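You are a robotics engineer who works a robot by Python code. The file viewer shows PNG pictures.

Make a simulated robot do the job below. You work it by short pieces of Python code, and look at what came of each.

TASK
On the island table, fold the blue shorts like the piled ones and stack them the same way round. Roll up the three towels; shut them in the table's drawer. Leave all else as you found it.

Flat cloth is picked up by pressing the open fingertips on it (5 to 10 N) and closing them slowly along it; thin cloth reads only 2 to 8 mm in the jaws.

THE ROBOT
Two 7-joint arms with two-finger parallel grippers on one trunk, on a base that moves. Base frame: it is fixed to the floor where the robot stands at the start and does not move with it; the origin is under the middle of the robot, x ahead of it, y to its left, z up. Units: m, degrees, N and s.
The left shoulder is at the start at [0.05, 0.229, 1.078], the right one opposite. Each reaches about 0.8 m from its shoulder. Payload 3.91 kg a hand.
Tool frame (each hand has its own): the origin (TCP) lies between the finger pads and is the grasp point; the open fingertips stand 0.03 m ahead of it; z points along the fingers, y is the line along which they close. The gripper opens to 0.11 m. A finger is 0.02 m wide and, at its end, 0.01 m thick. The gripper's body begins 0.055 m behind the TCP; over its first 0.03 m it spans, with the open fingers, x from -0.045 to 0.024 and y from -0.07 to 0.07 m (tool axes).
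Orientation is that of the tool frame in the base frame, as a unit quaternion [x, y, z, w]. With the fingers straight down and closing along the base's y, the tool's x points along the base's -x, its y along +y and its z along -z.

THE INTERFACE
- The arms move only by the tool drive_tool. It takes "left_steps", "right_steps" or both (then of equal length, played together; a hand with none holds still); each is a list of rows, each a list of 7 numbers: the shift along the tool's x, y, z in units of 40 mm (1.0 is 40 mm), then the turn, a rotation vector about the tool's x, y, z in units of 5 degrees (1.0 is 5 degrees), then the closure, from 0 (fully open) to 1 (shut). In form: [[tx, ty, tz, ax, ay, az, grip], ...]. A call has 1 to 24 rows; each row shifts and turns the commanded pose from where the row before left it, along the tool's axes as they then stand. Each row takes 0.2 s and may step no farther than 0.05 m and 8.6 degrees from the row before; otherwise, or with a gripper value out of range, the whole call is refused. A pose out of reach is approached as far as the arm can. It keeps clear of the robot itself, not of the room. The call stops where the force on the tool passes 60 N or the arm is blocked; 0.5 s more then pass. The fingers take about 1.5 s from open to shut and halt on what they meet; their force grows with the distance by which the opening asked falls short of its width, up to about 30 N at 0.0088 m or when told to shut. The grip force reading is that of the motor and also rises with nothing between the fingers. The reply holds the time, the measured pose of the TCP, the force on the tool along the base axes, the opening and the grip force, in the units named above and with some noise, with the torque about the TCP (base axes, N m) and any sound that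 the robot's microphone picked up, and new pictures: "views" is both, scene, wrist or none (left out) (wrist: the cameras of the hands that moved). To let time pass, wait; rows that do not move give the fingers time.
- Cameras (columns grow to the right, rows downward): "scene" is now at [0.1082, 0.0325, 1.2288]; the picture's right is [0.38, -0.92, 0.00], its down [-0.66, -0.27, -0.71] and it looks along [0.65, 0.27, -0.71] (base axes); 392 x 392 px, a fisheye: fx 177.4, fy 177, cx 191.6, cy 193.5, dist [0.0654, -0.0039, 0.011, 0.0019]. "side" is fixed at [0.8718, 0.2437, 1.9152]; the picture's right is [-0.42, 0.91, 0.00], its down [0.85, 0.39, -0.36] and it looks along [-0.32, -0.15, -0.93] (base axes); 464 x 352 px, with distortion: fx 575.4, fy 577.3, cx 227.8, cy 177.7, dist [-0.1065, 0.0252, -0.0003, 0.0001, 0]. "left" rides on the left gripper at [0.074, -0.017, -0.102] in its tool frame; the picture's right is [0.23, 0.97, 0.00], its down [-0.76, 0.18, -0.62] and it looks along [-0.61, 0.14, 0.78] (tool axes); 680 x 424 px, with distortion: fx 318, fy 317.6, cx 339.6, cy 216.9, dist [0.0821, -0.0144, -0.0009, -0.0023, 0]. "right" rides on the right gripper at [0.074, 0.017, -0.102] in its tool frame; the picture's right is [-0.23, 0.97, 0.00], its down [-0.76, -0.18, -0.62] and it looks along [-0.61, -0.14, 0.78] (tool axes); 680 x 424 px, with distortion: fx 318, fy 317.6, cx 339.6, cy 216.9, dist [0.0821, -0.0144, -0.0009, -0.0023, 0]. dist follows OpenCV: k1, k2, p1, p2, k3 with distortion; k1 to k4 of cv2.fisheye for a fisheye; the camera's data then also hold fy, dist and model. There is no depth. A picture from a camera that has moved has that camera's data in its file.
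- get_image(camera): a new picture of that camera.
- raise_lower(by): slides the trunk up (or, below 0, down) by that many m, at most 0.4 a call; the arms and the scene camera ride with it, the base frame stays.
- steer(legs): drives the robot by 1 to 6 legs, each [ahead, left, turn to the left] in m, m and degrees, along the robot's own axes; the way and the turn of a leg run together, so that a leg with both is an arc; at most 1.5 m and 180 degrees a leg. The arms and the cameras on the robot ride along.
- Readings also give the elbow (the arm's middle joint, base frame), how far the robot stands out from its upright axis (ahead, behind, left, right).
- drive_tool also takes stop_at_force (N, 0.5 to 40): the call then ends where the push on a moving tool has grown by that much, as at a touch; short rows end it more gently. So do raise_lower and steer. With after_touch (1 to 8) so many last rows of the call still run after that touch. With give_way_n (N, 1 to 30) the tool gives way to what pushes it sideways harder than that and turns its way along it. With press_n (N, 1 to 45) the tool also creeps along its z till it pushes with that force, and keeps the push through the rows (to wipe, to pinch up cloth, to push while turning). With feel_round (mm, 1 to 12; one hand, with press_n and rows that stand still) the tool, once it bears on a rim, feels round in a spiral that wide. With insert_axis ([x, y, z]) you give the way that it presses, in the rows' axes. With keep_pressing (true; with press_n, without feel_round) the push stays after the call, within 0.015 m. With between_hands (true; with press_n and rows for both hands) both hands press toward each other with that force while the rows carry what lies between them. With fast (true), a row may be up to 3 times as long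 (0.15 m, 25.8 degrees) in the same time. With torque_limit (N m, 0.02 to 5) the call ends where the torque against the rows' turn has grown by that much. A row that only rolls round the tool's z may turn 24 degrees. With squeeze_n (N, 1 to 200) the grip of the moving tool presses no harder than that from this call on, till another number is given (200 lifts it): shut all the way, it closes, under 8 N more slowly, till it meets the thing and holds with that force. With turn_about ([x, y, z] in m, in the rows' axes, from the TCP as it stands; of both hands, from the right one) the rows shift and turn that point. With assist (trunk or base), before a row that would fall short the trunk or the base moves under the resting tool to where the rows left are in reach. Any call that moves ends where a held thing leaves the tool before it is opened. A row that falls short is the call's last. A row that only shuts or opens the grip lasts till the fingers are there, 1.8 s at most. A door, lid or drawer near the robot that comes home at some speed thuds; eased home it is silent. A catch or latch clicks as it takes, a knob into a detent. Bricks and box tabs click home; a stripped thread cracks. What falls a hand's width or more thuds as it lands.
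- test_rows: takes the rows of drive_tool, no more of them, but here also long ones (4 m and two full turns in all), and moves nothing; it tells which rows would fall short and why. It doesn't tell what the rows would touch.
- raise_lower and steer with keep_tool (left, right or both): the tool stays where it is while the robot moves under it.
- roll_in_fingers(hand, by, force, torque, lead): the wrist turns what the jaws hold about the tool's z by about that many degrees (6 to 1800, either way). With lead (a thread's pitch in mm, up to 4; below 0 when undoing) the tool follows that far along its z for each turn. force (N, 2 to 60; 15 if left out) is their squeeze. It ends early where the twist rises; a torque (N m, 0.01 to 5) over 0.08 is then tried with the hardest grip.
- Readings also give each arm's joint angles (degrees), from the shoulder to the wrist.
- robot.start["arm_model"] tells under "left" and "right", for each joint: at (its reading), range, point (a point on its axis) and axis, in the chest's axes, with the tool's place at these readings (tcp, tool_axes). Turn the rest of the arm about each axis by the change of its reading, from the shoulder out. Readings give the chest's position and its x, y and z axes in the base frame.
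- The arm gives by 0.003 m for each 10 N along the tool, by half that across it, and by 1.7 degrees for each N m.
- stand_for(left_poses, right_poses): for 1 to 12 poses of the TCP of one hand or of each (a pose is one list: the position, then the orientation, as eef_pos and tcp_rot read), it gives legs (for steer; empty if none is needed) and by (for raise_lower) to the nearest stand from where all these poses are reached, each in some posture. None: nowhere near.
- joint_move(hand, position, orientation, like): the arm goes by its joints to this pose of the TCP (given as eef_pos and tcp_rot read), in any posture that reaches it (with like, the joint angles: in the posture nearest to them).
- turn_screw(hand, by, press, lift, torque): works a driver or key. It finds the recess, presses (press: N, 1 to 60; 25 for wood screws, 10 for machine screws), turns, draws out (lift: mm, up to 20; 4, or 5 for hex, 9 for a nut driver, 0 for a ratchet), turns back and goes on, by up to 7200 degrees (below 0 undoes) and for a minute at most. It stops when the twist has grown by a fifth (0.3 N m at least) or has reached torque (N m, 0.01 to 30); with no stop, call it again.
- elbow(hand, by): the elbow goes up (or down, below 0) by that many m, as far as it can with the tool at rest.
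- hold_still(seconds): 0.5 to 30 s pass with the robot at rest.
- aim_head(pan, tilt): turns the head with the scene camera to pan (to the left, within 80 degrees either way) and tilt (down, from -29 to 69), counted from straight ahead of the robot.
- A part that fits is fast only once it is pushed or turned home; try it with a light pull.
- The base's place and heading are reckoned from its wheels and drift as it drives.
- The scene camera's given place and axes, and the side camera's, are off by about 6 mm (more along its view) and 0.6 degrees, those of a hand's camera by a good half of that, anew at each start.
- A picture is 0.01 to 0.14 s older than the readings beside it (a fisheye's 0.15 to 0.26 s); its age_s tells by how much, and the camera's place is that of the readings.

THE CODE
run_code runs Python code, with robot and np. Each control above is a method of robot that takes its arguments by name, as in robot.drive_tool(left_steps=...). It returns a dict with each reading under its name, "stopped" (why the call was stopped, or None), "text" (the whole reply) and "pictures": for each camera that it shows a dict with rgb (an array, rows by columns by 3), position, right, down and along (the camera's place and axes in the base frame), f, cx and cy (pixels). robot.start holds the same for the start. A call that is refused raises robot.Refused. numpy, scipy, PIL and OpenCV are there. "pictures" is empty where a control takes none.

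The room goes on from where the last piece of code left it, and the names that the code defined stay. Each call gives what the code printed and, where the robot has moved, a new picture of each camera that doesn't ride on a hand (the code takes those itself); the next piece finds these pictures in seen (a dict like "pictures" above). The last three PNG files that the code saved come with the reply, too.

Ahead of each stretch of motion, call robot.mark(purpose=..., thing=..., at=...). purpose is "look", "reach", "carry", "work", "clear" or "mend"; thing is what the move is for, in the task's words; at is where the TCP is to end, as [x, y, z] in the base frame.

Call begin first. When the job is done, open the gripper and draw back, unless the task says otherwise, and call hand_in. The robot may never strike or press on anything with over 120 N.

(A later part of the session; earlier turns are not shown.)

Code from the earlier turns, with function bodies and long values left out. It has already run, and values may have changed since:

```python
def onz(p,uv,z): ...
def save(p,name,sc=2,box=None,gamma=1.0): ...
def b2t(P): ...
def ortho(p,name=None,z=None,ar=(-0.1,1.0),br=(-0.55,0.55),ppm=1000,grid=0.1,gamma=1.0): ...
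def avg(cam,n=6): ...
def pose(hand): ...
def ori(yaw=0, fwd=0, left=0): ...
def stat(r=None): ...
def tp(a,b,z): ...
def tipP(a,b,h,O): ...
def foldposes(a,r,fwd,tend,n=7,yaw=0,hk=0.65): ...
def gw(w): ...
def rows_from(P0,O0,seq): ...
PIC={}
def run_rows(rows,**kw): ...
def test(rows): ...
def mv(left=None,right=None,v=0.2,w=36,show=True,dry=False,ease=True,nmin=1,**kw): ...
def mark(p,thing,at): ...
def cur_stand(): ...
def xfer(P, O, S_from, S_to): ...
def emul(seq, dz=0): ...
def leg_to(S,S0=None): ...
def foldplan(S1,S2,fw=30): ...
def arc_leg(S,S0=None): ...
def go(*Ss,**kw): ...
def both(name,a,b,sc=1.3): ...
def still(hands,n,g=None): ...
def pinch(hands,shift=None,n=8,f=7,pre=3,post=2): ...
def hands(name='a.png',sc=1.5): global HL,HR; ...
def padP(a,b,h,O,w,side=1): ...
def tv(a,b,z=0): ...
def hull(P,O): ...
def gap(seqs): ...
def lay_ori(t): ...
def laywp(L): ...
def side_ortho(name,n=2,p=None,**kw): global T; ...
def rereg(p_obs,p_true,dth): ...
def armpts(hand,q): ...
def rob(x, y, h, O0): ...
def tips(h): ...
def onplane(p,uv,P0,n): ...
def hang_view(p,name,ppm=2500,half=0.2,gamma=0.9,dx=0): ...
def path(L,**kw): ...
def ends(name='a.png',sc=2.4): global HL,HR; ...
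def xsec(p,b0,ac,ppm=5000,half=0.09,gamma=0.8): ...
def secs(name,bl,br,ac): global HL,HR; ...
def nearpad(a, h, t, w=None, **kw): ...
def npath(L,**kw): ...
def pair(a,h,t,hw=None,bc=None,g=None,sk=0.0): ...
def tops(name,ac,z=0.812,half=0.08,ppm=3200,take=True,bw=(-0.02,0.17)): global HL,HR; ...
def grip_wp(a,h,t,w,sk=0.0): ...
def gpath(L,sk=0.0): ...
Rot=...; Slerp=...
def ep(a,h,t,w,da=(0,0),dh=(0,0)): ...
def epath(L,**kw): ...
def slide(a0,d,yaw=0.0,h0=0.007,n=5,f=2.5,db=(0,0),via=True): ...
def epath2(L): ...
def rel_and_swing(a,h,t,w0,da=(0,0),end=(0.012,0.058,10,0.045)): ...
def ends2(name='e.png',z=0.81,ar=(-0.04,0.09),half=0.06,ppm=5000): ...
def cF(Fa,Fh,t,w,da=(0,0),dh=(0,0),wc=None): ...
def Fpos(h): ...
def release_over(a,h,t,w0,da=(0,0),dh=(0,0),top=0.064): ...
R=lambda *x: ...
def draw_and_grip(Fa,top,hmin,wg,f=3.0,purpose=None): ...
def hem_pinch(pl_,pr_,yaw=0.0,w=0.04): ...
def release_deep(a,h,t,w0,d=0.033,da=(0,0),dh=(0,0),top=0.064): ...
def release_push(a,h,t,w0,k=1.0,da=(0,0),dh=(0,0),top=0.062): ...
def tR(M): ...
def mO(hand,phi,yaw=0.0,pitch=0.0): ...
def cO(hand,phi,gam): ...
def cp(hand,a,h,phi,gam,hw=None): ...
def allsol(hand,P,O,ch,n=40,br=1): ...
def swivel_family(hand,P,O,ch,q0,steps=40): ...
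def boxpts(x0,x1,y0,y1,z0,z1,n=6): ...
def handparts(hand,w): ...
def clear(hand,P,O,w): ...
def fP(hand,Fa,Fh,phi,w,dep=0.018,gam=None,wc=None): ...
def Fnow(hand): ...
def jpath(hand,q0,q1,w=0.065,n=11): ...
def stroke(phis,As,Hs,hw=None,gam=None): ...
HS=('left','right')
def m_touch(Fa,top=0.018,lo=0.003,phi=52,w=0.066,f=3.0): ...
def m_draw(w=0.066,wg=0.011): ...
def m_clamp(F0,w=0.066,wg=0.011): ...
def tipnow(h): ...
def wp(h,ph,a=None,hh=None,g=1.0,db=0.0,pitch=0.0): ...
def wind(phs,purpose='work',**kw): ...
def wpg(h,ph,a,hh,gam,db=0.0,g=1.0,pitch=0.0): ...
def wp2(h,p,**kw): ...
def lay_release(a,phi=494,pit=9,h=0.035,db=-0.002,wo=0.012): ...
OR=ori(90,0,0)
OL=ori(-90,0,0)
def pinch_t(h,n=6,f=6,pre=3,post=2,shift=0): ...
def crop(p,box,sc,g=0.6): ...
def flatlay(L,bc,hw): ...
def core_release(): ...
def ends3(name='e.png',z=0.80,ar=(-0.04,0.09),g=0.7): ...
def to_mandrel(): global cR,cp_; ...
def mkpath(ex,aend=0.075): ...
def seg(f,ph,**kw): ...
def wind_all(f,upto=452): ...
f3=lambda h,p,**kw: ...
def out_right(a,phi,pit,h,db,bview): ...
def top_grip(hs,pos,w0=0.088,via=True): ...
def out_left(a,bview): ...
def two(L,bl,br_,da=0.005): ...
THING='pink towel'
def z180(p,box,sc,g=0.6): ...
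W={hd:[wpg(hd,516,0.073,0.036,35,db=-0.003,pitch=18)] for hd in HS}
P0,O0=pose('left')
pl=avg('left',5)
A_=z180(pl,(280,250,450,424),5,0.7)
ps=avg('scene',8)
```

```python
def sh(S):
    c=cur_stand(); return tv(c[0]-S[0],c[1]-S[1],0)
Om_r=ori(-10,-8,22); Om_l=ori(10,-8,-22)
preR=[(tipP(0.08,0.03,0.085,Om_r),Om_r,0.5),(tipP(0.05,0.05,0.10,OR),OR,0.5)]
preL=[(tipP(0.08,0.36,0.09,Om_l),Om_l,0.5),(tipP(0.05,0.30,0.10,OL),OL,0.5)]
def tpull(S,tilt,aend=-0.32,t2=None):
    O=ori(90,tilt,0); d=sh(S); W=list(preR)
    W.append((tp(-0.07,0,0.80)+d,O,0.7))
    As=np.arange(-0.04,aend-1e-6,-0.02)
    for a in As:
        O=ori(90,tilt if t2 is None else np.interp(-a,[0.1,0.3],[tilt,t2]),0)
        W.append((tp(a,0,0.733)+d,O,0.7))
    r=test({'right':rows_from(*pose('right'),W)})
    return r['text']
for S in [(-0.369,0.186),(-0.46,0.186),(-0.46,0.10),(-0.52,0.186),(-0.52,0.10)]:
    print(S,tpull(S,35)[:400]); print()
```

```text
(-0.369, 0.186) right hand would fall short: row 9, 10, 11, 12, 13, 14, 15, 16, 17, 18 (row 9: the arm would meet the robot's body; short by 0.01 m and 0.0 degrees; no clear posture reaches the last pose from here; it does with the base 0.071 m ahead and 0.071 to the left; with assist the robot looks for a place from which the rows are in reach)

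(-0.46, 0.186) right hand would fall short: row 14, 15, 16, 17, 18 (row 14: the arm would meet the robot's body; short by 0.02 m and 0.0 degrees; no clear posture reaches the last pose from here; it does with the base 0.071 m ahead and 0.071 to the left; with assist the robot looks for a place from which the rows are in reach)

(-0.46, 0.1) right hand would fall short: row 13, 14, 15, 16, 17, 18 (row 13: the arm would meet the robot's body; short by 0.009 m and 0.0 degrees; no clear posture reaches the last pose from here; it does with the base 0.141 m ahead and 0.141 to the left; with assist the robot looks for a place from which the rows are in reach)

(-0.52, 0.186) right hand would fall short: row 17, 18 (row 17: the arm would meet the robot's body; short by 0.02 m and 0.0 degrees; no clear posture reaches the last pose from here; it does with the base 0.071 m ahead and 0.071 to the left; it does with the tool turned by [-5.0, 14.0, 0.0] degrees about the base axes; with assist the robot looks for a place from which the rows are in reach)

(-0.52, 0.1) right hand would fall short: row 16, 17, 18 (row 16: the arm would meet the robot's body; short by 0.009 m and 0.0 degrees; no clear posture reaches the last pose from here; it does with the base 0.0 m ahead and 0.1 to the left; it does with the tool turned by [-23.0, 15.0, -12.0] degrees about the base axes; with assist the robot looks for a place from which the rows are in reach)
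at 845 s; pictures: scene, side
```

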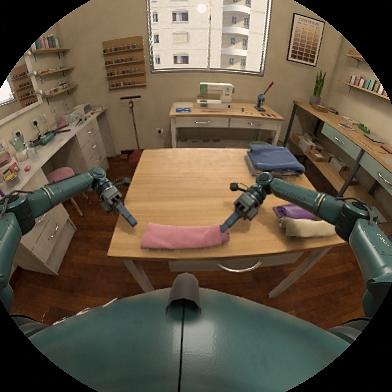

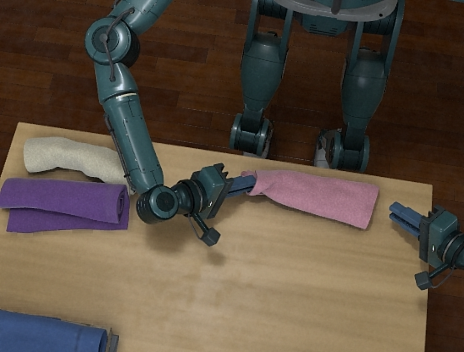

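```python
def tplace(S,bc,tilt=0,As=np.arange(-0.08,-0.29,-0.02),z=0.685):
    d=sh(S); rows={}
    for h,s,pre in (('left',1,preL),('right',-1,preR)):
        O=ori(-90*s,tilt,0); W=list(pre)
        W.append((tp(-0.08,bc+s*0.07,0.86)+d-0.03*O[:,2],O,0.7))
        for a in As: W.append((tp(a,bc+s*0.07,z)+d-0.03*O[:,2],O,0.7))
        rows[h]=rows_from(*pose(h),W)
    return test(rows)['text']
import re
def short(t): return ' | '.join(x[:130] for x in t.split('\n'))
for S,bc in [((-0.5,0.186),0.06),((-0.5,0.10),0.04),((-0.5,0.04),0.04),((-0.56,0.10),0.04),((-0.56,0.186),0.06)]:
    for tl in (0,-20):
        print(S,bc,tl,short(tplace(S,bc,tl)))
```

```text
(-0.5, 0.186) 0.06 0 every row is in reach
(-0.5, 0.186) 0.06 -20 every row is in reach
(-0.5, 0.1) 0.04 0 every row is in reach
(-0.5, 0.1) 0.04 -20 every row is in reach
(-0.5, 0.04) 0.04 0 every row is in reach
(-0.5, 0.04) 0.04 -20 every row is in reach
(-0.56, 0.1) 0.04 0 every row is in reach
(-0.56, 0.1) 0.04 -20 every row is in reach
(-0.56, 0.186) 0.06 0 every row is in reach
(-0.56, 0.186) 0.06 -20 left hand would fall short: row 4 (row 4: joint 2 at its end (1 is at the shoulder); short by 0.043 m and 0.0 degrees; another pos
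at 845 s; pictures: scene, side
```

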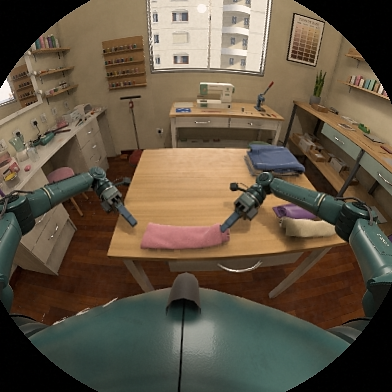

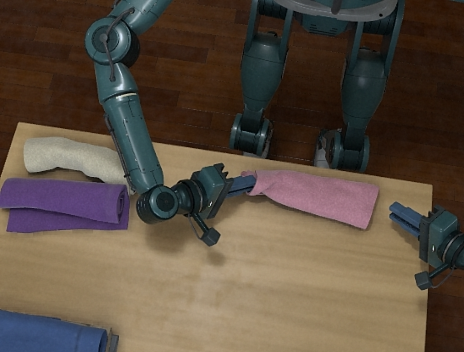

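```python
a,phi,pit,h,db=0.073,516,18,0.036,-0.003
mark('clear',THING,wpg('right',phi,a,h+0.01,35,db=0.05,pitch=pit)[0])
run_rows(still(['right'],1,gw(0.012)),squeeze_n=200)
mv(right=[wpg('right',phi,a+0.002,h+0.001,35,db=db+0.016,pitch=pit,g=gw(0.012)),wpg('right',phi-3,a+0.01,h+0.012,35,db=0.05,pitch=pit,g=gw(0.012))],v=0.06)
hands('a.png',1.2)
side_ortho('s.png',n=3,z=0.82,ar=(-0.05,0.2),br=(-0.02,0.40),ppm=2500,grid=0.02)
ps=avg('scene',6); save(ps,'c.png',8,(120,190,250,270))
```

```text
l tab [0.1014 0.384  0.8698] z [-0.528  -0.7034 -0.4758] F [-0.9, -2.4, -0.2] w 0.0122 gf 0.1 q [ 73  38 -93  56 144 -96 145]
r tab [0.0908 0.0171 0.8626] z [-0.5133  0.6995 -0.4972] F [2.5, -1.7, -0.5] w 0.0122 gf 0.1 q [ 69  38 -88  63 139 -90 149]
base [-0.3686  0.1861] -0.1 chest z 1.1386 t 851.3
  > right joints allow a turn about the tool's z of: [30.0, -330.0]
  err right 0.7 mm 0.4 deg
at 851 s; pictures: scene, side, a.png, s.png, c.png
```

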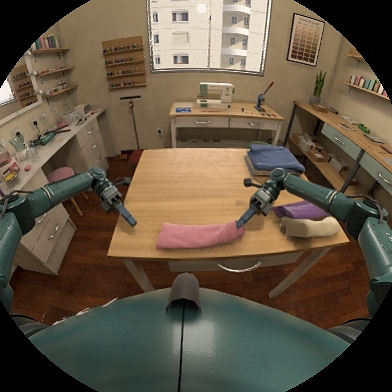

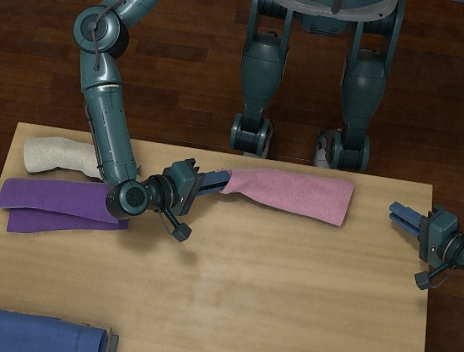

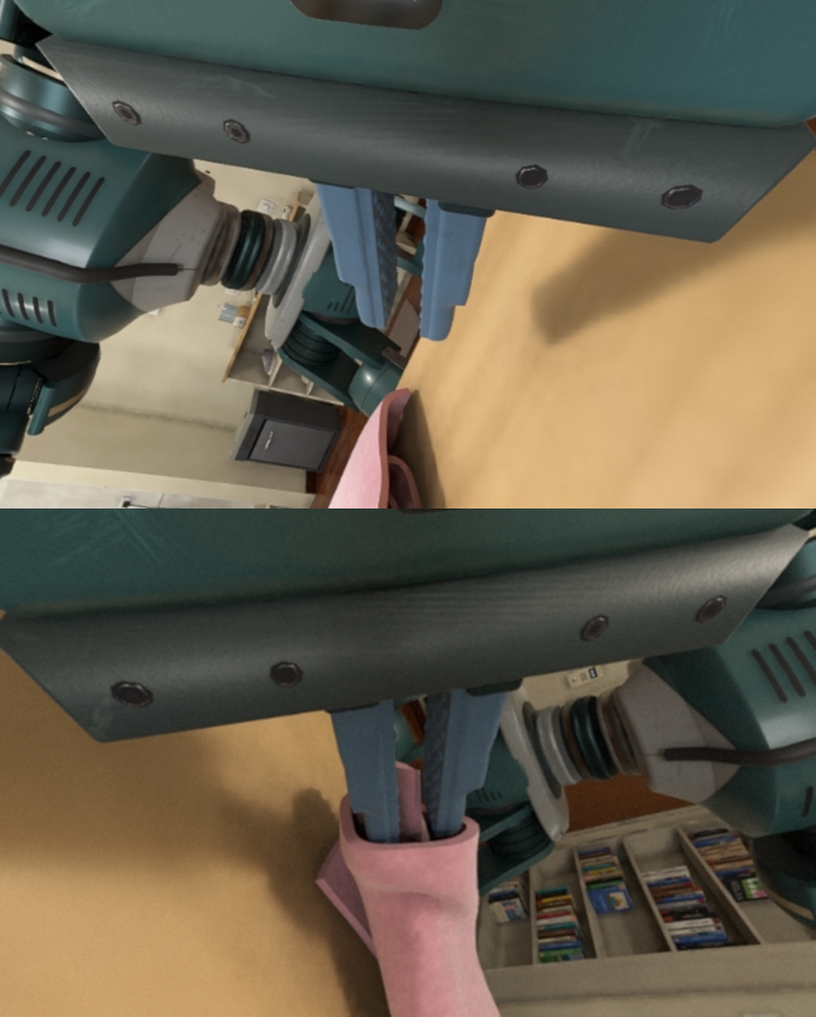

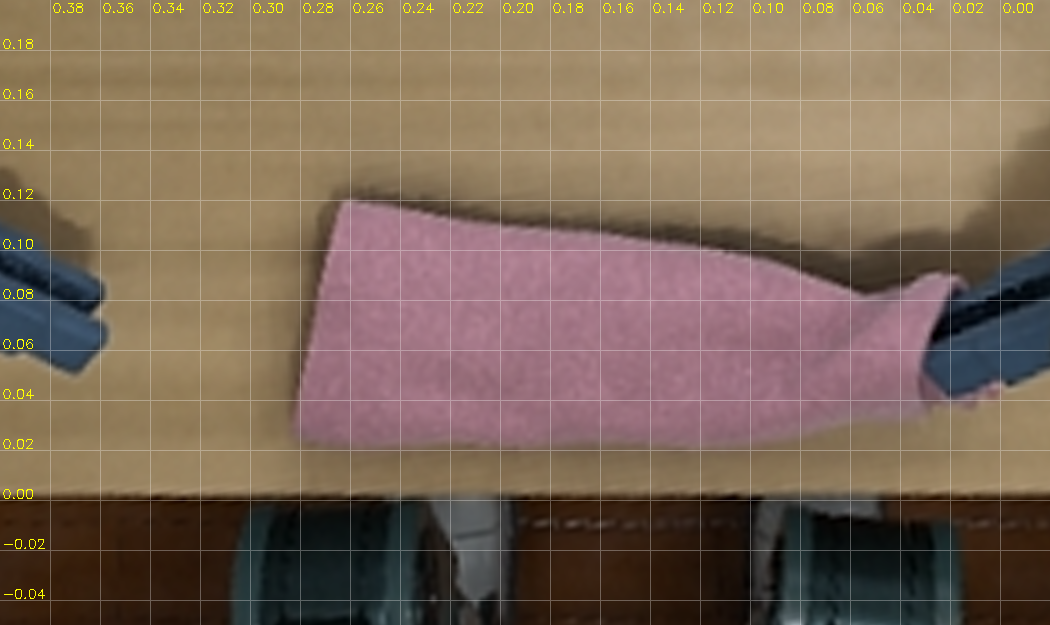

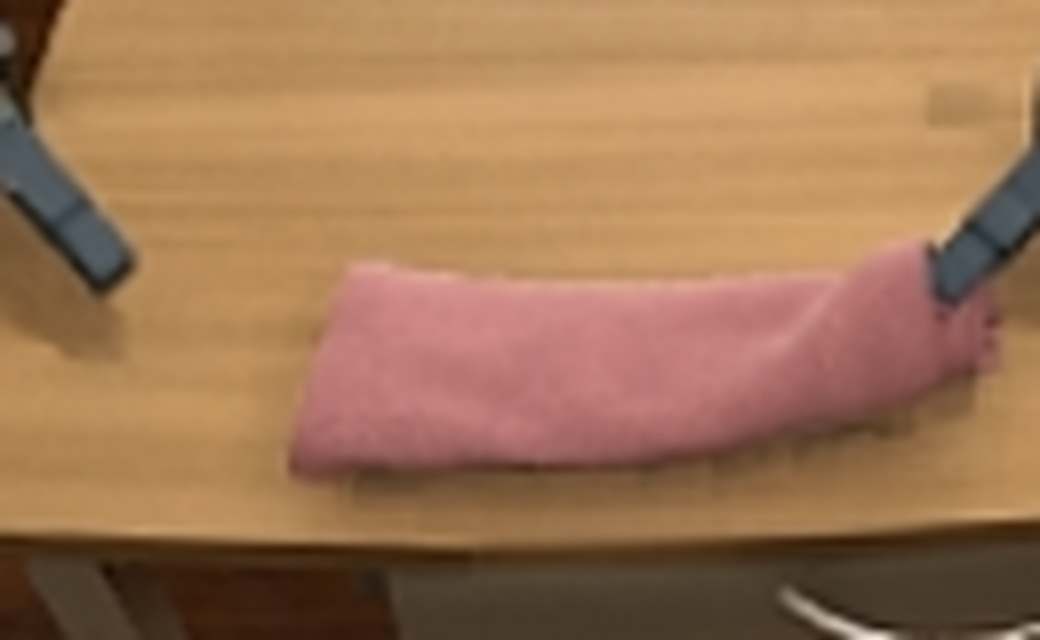

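```python
O0=pose('left')[1]; Om=ori(10,-8,-22); Oq=Slerp([0,1],Rot.from_matrix([O0,Om]))(0.25).as_matrix()
OLt=ori(-90,6,0)
W=[(tipP(0.085,0.345,0.08,Oq),Oq,gw(0.03)),(tipP(0.075,0.295,0.09,Om),Om,gw(0.065)),(tipP(0.063,0.24,0.07,OLt),OLt,gw(0.108))]
r=mv(left=W,dry=True,w=42)
if 'every row' in r['text']:
    mark('reach',THING,W[-1][0]); mv(left=W,w=42,v=0.12)
    pl=avg('left',4); save({'rgb':pl['rgb'][::-1,::-1]},'a.png',1.6,gamma=0.8)
    ortho(pl,'b.png',z=0.812,ar=(-0.02,0.15),br=(0.15,0.33),ppm=5000,grid=0.01,gamma=0.7)
```

```text
29 rows: every row is in reach
l tab [0.0613 0.2398 0.9003] z [ 0.1003  0.0015 -0.995 ] F [0.1, -0.5, 0.4] w 0.1059 gf 0.1 q [ 87  26 -96 106  80 -83  -9]
r tab [0.0908 0.0171 0.8626] z [-0.5148  0.6988 -0.4967] F [2.2, -1.7, -0.6] w 0.0122 gf 0.1 q [ 69  38 -88  63 139 -90 149]
base [-0.3686  0.1861] -0.1 chest z 1.1383 t 857.7
  > left joints allow a turn about the tool's z of: [160.0, -190.0]
  err left 1.5 mm 0.3 deg
at 858 s; pictures: scene, side, a.png, b.png
```

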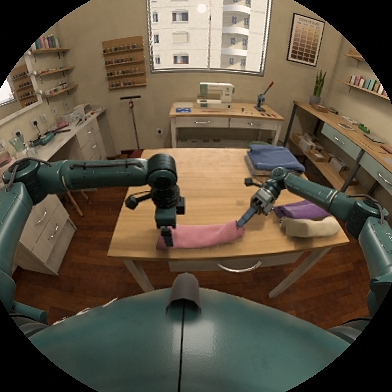

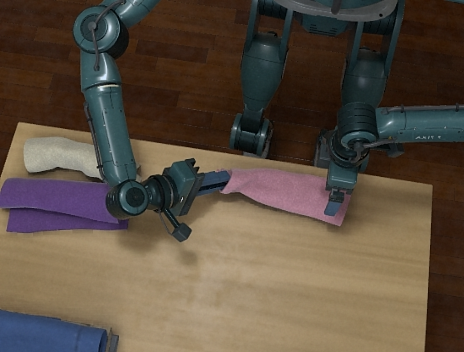

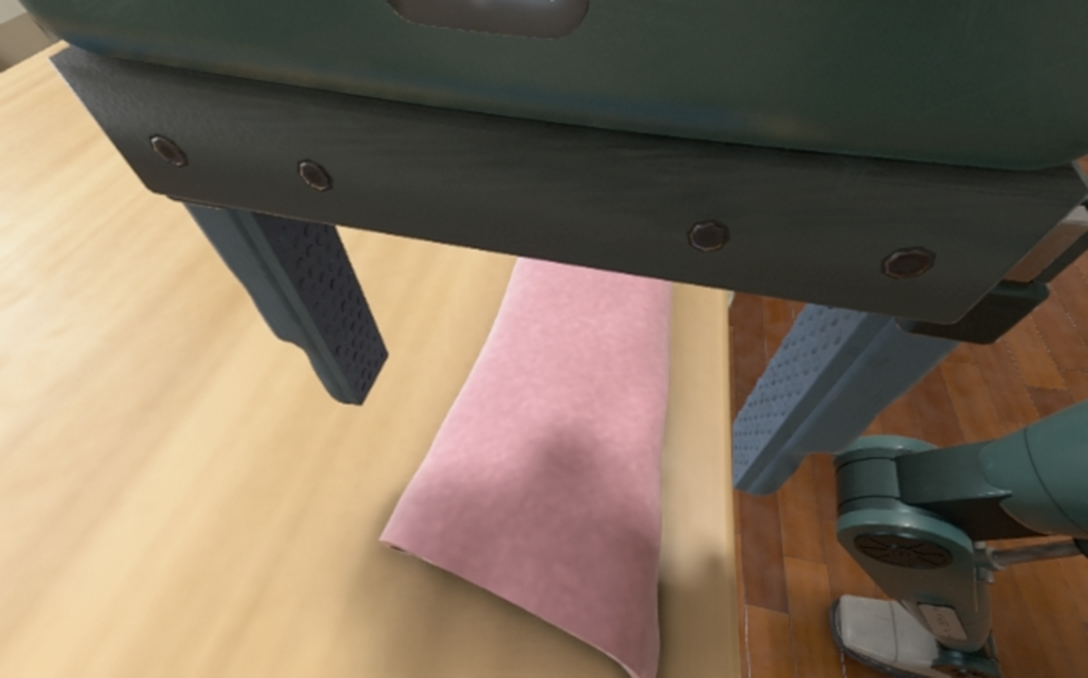

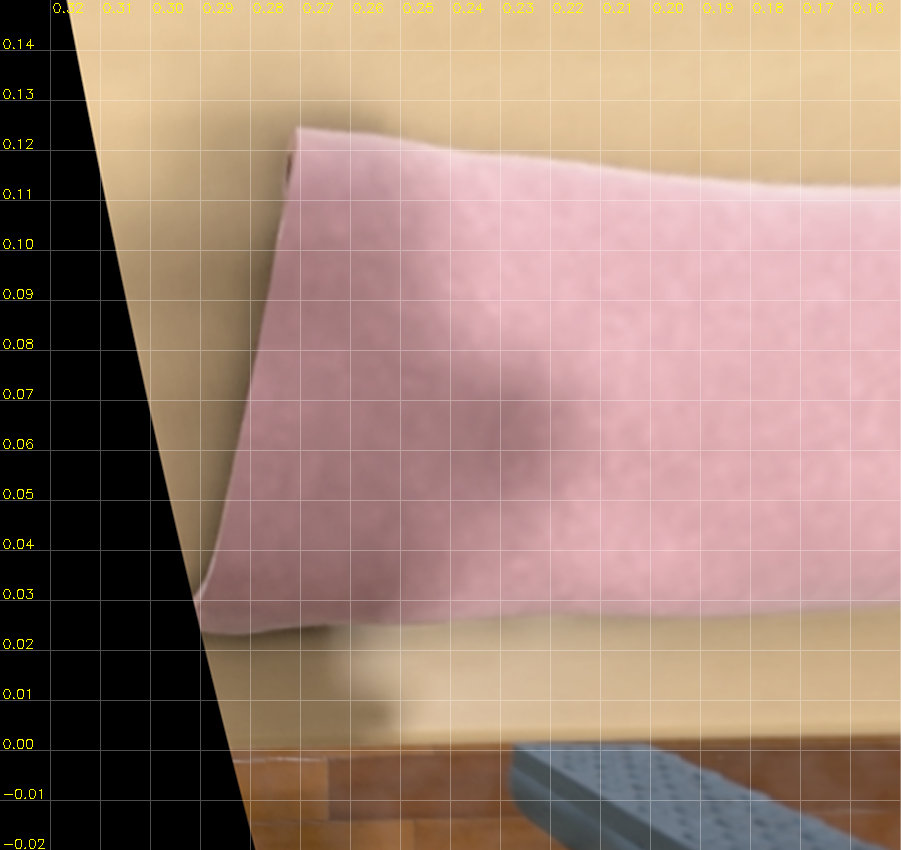

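```python
def gp(h,a,b,tilt,w,hl=0.0,g=None):
    s=1 if h=='left' else -1
    O=ori(-90*s,tilt,0); dz=0.006 if h=='left' else 0.0015
    return (tipP(a,b,hl+dz+(w/2+0.01)*abs(np.sin(np.radians(tilt))),O),O,gw(w) if g is None else g)
W=[gp('left',0.071,0.222,6,0.108,0.035),gp('left',0.072,0.215,6,0.106,0.0)]
mark('reach',THING,W[-1][0])
mv(left=W,v=0.11,show=False)
W=[gp('left',0.073,0.215,8,0.09),gp('left',0.078,0.215,10,0.075),gp('left',0.082,0.215,10,0.06),gp('left',0.085,0.215,7,0.047),gp('left',0.086,0.215,3,0.036),gp('left',0.086,0.215,0,0.03)]
mark('work',THING,W[-1][0])
rows=rows_from(*pose('left'),W)+[[0,0,0,0,0,0,1.0]]
r=run_rows({'left':rows},squeeze_n=9); stat(r)
hands('a.png',1.2)
side_ortho('s.png',n=3,z=0.82,ar=(-0.05,0.2),br=(-0.02,0.40),ppm=2500,grid=0.02)
ps=avg('scene',6); save(ps,'c.png',8,(130,190,260,270))
```

```text
l tab [0.0858 0.2148 0.8366] z [-0.0053 -0.0063 -1.    ] F [0.1, -1.6, 2.4] w 0.0288 gf 5.6 q [ 81  18 -98  89  82 -79 -17]
r tab [0.0908 0.0171 0.8628] z [-0.5133  0.6995 -0.4972] F [2.6, -1.8, -0.8] w 0.0122 gf 0.0 q [ 69  38 -88  63 139 -90 148]
base [-0.3686  0.1861] -0.1 chest z 1.1392 t 864.9
  > left joints allow a turn about the tool's z of: [150.0, -190.0]
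at 865 s; pictures: scene, side, a.png, s.png, c.png
```

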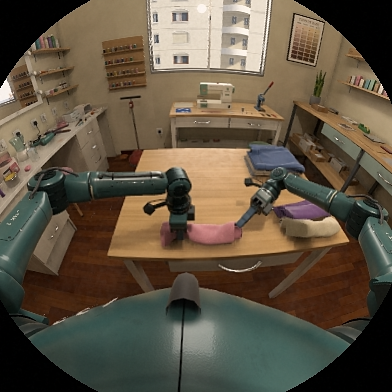

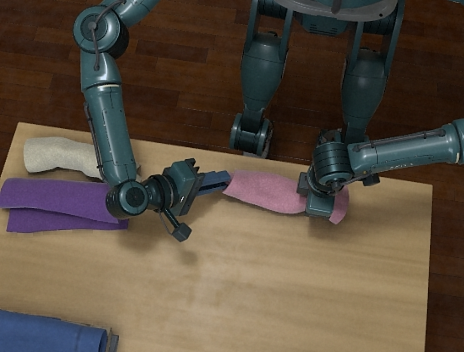

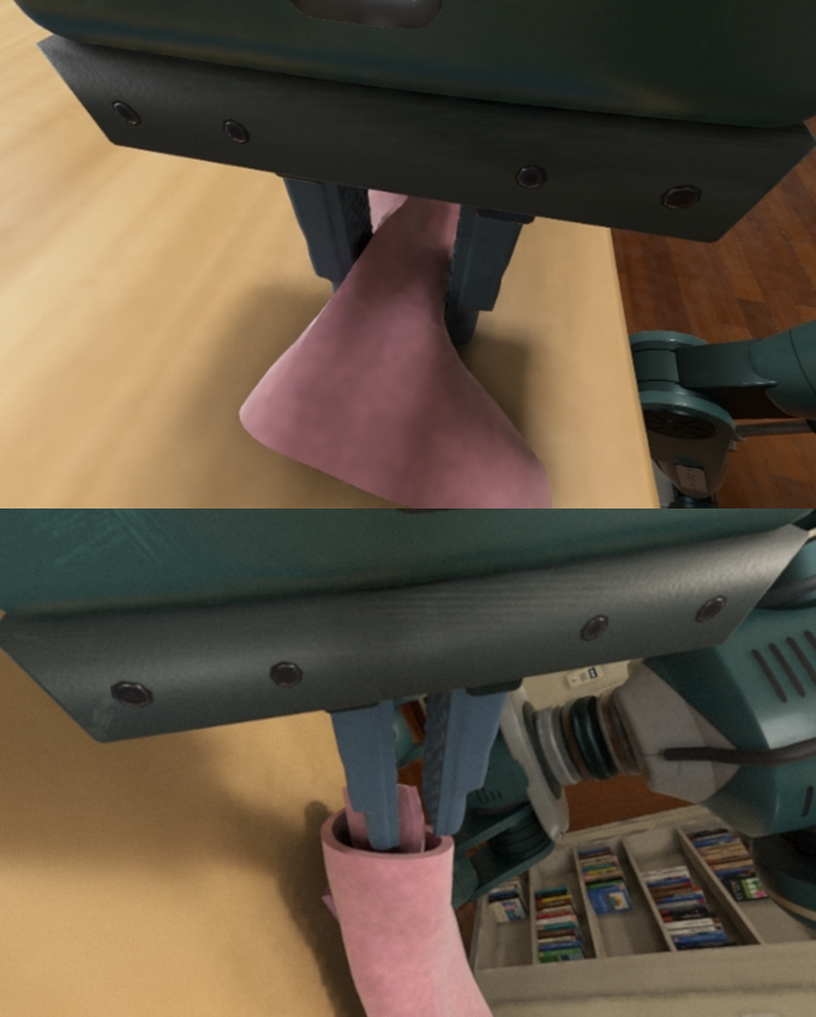

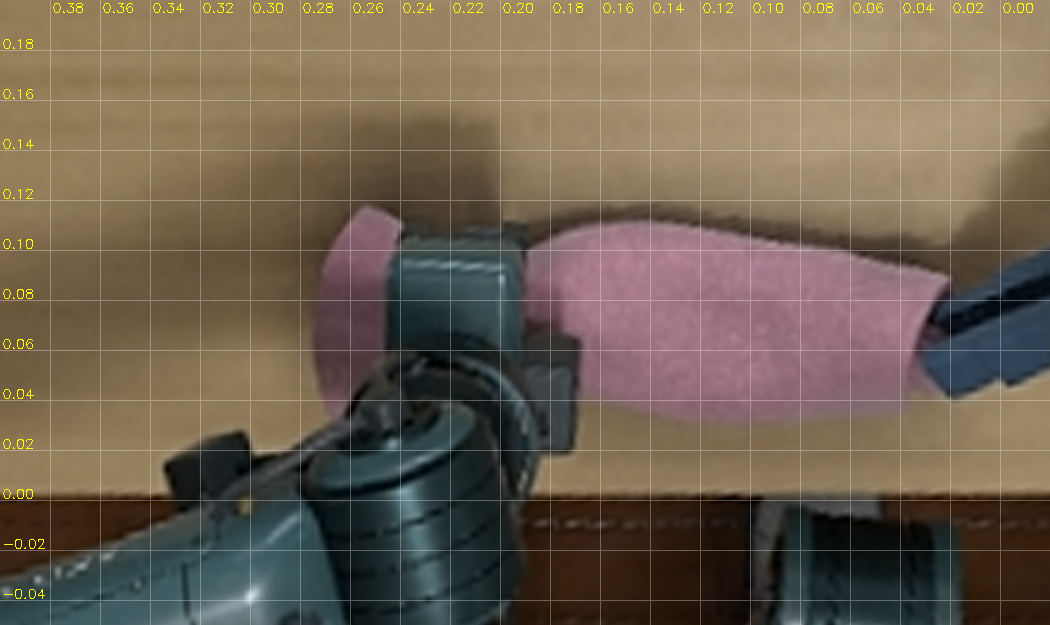

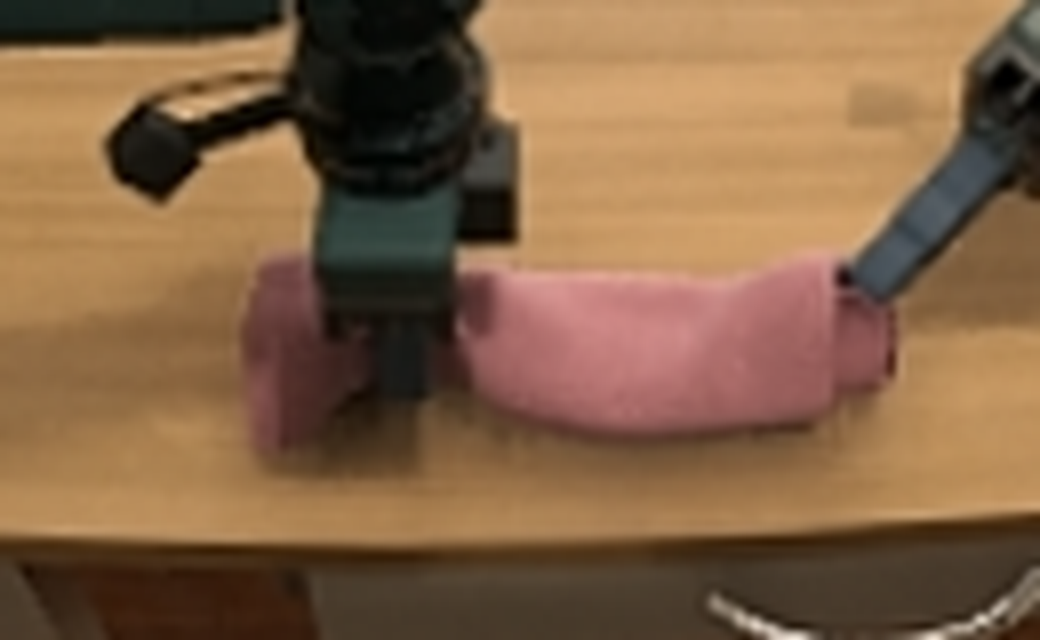

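```python
P0,O0=pose('right'); Om=ori(-10,-8,22); Oq=Slerp([0,1],Rot.from_matrix([O0,Om]))(0.25).as_matrix()
OH=ori(90,35,0); OHm=ori(50,12,8)
mark('clear',THING,P0+tv(0.008,-0.04,0.014))
mv(right=[(P0+tv(0.008,-0.04,0.014),O0,gw(0.012))],v=0.07,show=False)
PIC['r1']=avg('right',3)
W=[(tipP(0.08,-0.01,0.08,Oq),Oq,gw(0.018)),(tipP(0.08,0.0,0.095,Om),Om,gw(0.025)),(tipP(0.08,0.01,0.09,OHm),OHm,gw(0.03)),(tp(0.065,0.02,0.905),OH,gw(0.034))]
r=mv(right=W,dry=True,w=42)
save({'rgb':PIC['r1']['rgb'][::-1,::-1]},'a.png',1.6,gamma=0.6)
# stands from which the left hand still reaches its present pose
for S in [(-0.50,0.186),(-0.50,0.16),(-0.51,0.16),(-0.52,0.15)]:
    P,O=pose('left'); d=sh(S)
    print(S,short(test({'left':rows_from(P,O,[(P+d*k,O,1.0) for k in (0.25,0.5,0.75,0.9,1.0)])})['text']))
```

```text
31 rows: every row is in reach
(-0.5, 0.186) every row is in reach
(-0.5, 0.16) every row is in reach
(-0.51, 0.16) every row is in reach
(-0.52, 0.15) every row is in reach
at 866 s; pictures: scene, side, a.png
```

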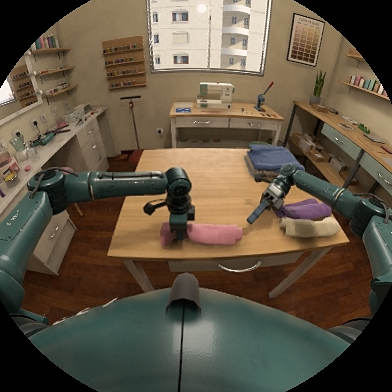

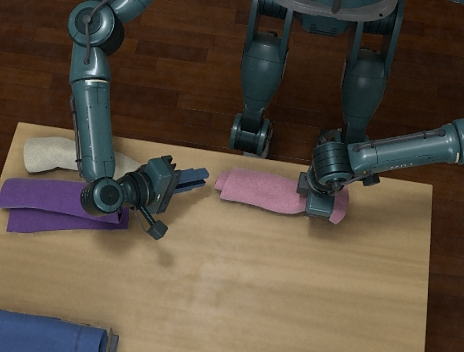

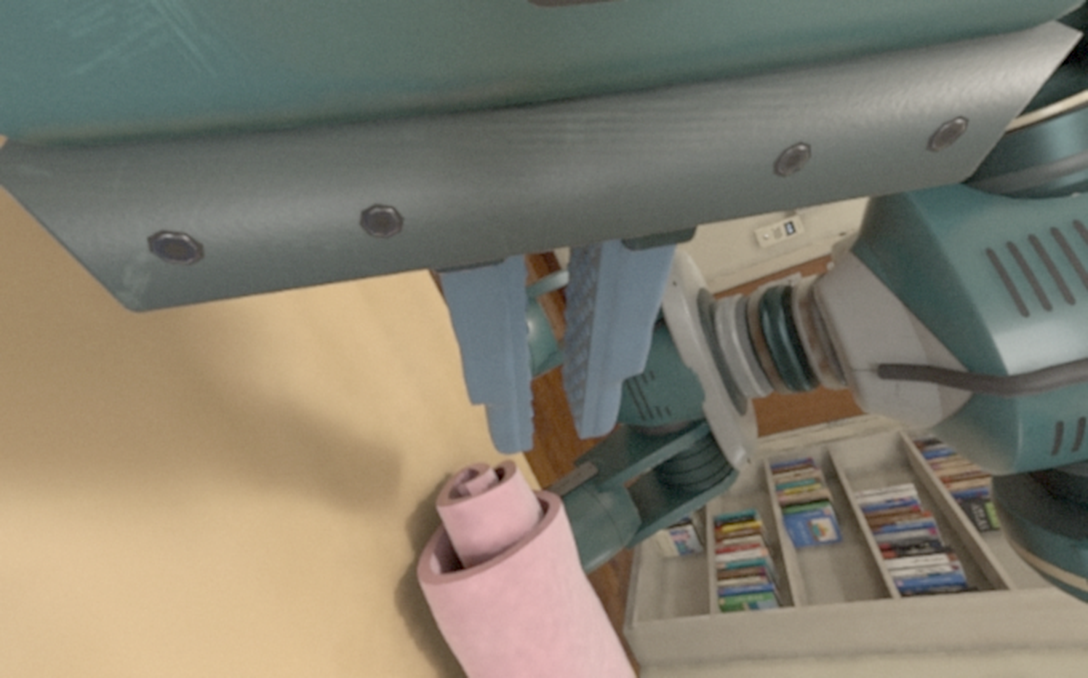

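```python
PL,OLc=pose('left')
WL=[(PL+tv(-0.012*k,0,0.005*min(1,k*2)),OL,1.0) for k in (0.25,0.5,0.75,1.0)]
mark('reach','drawer',W[-1][0])
mv(right=W,left=WL,w=44,v=0.12,show=False)
mark('reach','drawer',tp(-0.08,0.0,0.905))
r=go((-0.515,0.16,0.0),keep_tool='left')
pr=avg('right',4); PIC['h1']=pr; save({'rgb':pr['rgb'][::-1,::-1]},'a.png',1.6,gamma=0.6)
```

```text
legs [[-0.146 -0.026  0.1  ]]
l tab [0.0687 0.2153 0.8415] z [ 0.006   0.0019 -1.    ] F [-0.2, -0.5, 1.5] w 0.0262 gf 5.4 q [ 81   6 -95  48  86 -80 -47]
r tab [-0.0861 -0.0049  0.905 ] z [ 0.5734  0.0027 -0.8192] F [-1.4, 1.9, -0.7] w 0.0333 gf 0.1 q [ 80  50 -96 130  41 -80  -4]
base [-0.5209  0.1581] 0.4 chest z 1.1389 t 876.6
at 877 s; pictures: scene, side, a.png
```

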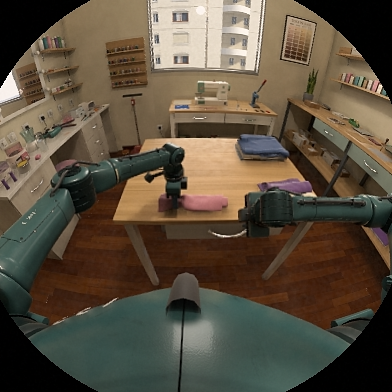

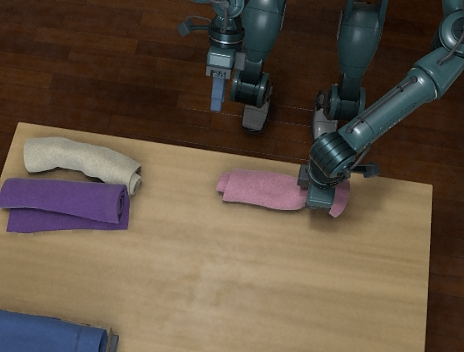

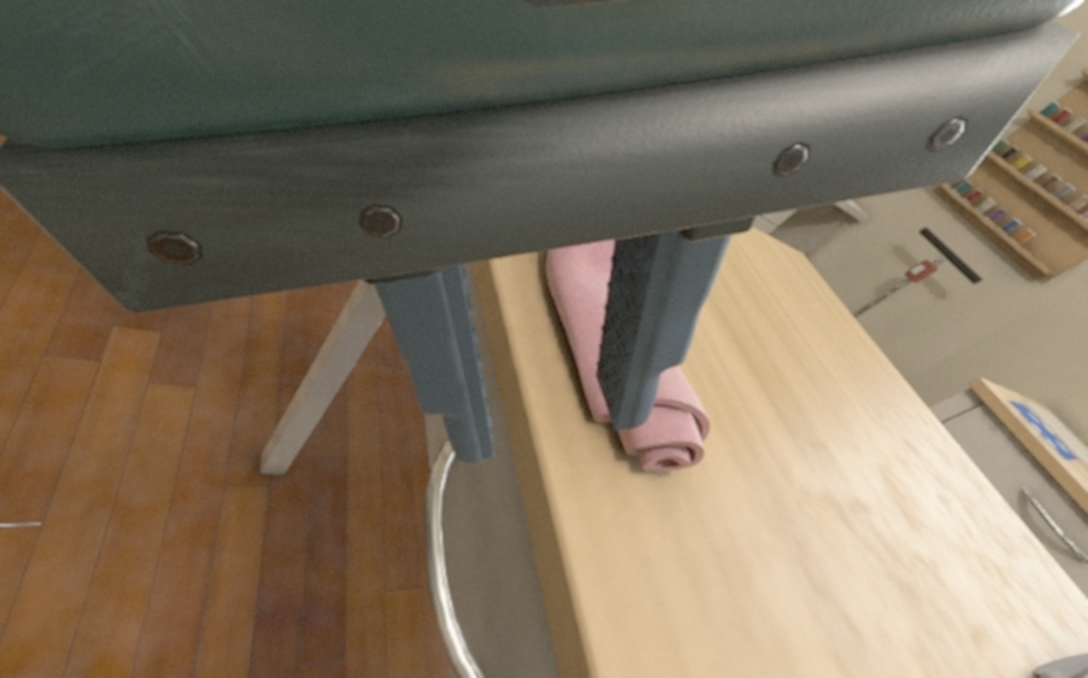

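```python
ps=avg('scene',8); pr=avg('right',6); PIC['hs']=ps; PIC['h1']=pr
save(ps,'c.png',10,(155,205,285,255),gamma=0.7)
save(pr,'a.png',4,(300,0,460,200),gamma=0.7)
ortho(pr,'b.png',z=0.80,ar=(-0.08,0.12),br=(-0.1,0.2),ppm=3500,grid=0.01,gamma=0.7)
print(b2t(ps['position']),b2t(pr['position']))
```

```text
[-0.4011  0.1582  1.2945] [-0.1595 -0.0792  0.9788]
at 877 s; pictures: c.png, a.png, b.png
```

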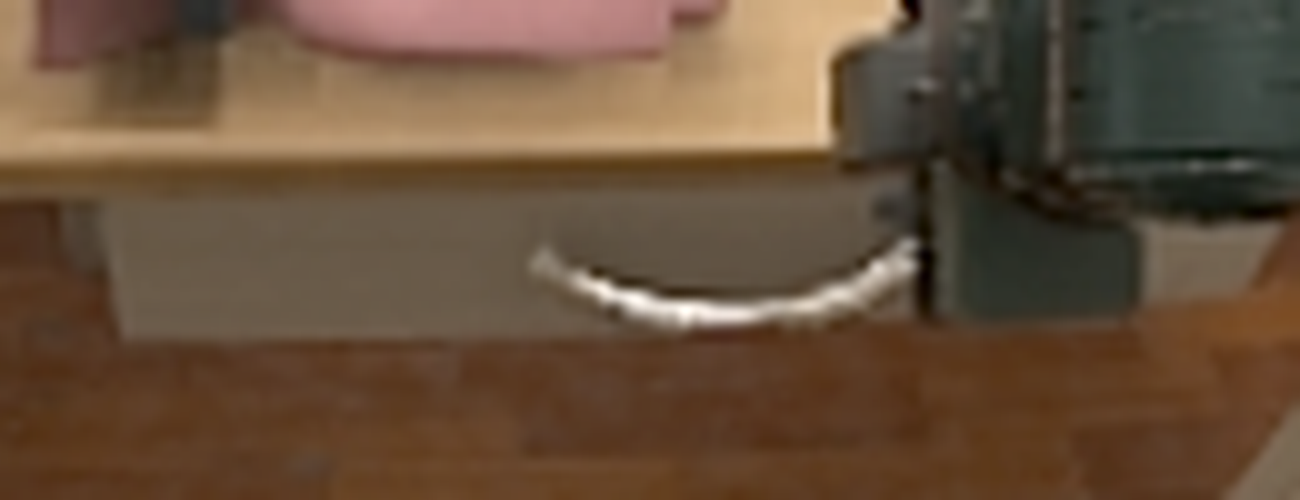

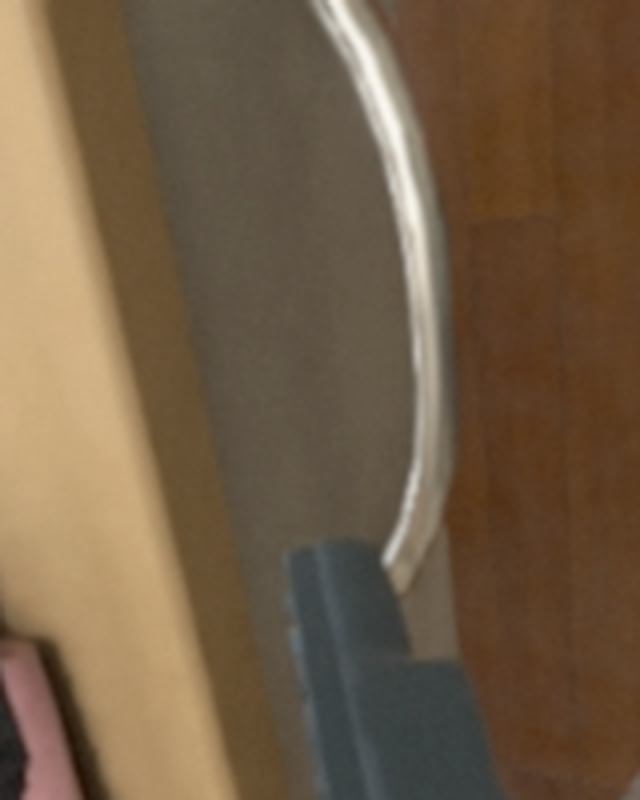

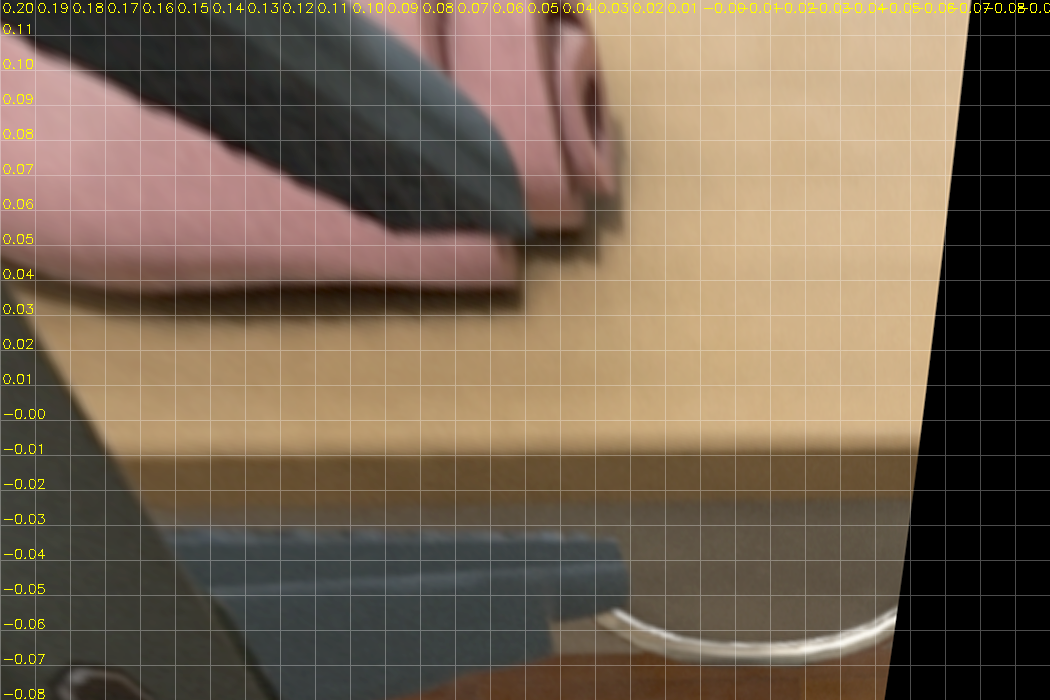

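```python
S_=np.array([(540,262),(600,292),(660,311),(725,315),(790,309),(850,293),(912,255)])/10+[155,205]-0.5
R_=np.array([(395,585),(425,510),(436,420),(430,300),(420,200),(392,110),(345,10)])/4+[300,0]-0.5
for z in (0.69,0.70,0.71,0.72,0.73):
    A=b2t(onz(ps,S_,z)); B=b2t(onz(pr,R_,z))
    print(z,'scene',np.round(A[:,:2],3).tolist()); print('    right',np.round(B[:,:2],3).tolist())
# scene-camera bias: table edge
print(b2t(onz(ps,np.array([(300,157),(700,150)])/10+[155,205]-0.5,0.80)))
print('face bottom, scene',[np.round(b2t(onz(ps,np.array([(125,340),(500,338)])/10+[155,205]-0.5,z))[:,:2],3).tolist() for z in (0.65,0.66,0.67)])
print('face bottom, right',[np.round(b2t(onz(pr,np.array([(455,640),(400,10)])/4+[300,0]-0.5,z))[:,:2],3).tolist() for z in (0.65,0.66,0.67)])
```

```text
0.69 scene [[0.038, 0.088], [0.022, 0.064], [0.012, 0.04], [0.009, 0.013], [0.011, -0.015], [0.018, -0.042], [0.037, -0.072]]
    right [[0.008, 0.094], [-0.004, 0.071], [-0.009, 0.047], [-0.01, 0.019], [-0.009, -0.003], [-0.004, -0.021], [0.004, -0.04]]
0.7 scene [[0.03, 0.089], [0.015, 0.066], [0.005, 0.042], [0.002, 0.016], [0.004, -0.012], [0.011, -0.038], [0.03, -0.069]]
    right [[0.002, 0.088], [-0.009, 0.066], [-0.014, 0.043], [-0.015, 0.015], [-0.015, -0.005], [-0.01, -0.023], [-0.001, -0.041]]
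0.71 scene [[0.023, 0.09], [0.008, 0.067], [-0.002, 0.044], [-0.005, 0.018], [-0.003, -0.009], [0.004, -0.035], [0.022, -0.065]]
    right [[-0.004, 0.082], [-0.014, 0.061], [-0.019, 0.038], [-0.02, 0.012], [-0.02, -0.008], [-0.015, -0.025], [-0.007, -0.042]]
0.72 scene [[0.016, 0.091], [0.001, 0.069], [-0.009, 0.046], [-0.011, 0.02], [-0.009, -0.006], [-0.003, -0.032], [0.015, -0.061]]
    right [[-0.009, 0.076], [-0.02, 0.056], [-0.025, 0.034], [-0.025, 0.008], [-0.025, -0.011], [-0.021, -0.027], [-0.013, -0.044]]
0.73 scene [[0.009, 0.093], [-0.006, 0.07], [-0.016, 0.048], [-0.018, 0.023], [-0.016, -0.003], [-0.01, -0.028], [0.008, -0.057]]
    right [[-0.015, 0.07], [-0.025, 0.05], [-0.03, 0.03], [-0.031, 0.005], [-0.03, -0.013], [-0.026, -0.029], [-0.018, -0.045]]
[[0.0046 0.184  0.8   ]
 [0.0068 0.0391 0.8   ]]
face bottom, scene [[[0.024, 0.265], [0.026, 0.103]], [[0.018, 0.263], [0.019, 0.104]], [[0.011, 0.261], [0.013, 0.105]]]
face bottom, right [[[0.012, 0.136], [0.013, -0.032]], [[0.007, 0.13], [0.007, -0.033]], [[0.001, 0.123], [0.002, -0.035]]]
at 877 s; pictures: none, as the robot has not moved
```

```python
OH=ori(90,32,0)
mark('reach','drawer',tp(-0.036,0.005,0.735))
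mv(right=[(tp(-0.074,0.003,0.83),OH,gw(0.032)),(tp(-0.062,0.005,0.782),OH,gw(0.03))],v=0.15)
pr=avg('right',6); PIC['h2']=pr
save(pr,'a.png',1.7,gamma=0.6)
```

```text
l tab [0.0689 0.2156 0.8416] z [ 0.006   0.0019 -1.    ] F [-0.2, -1.0, 1.5] w 0.0262 gf 5.9 q [ 81   6 -95  48  86 -79 -47]
r tab [-0.0614  0.0052  0.7813] z [ 0.528  -0.0029 -0.8492] F [-1.4, 1.9, -0.8] w 0.0301 gf 0.1 q [  68   42 -102  113   30  -68   -2]
base [-0.5209  0.1581] 0.4 chest z 1.1393 t 878.2
  > right joints allow a turn about the tool's z of: [250.0, -200.0]
  err right 0.9 mm 0.2 deg
at 878 s; pictures: scene, side, a.png
```

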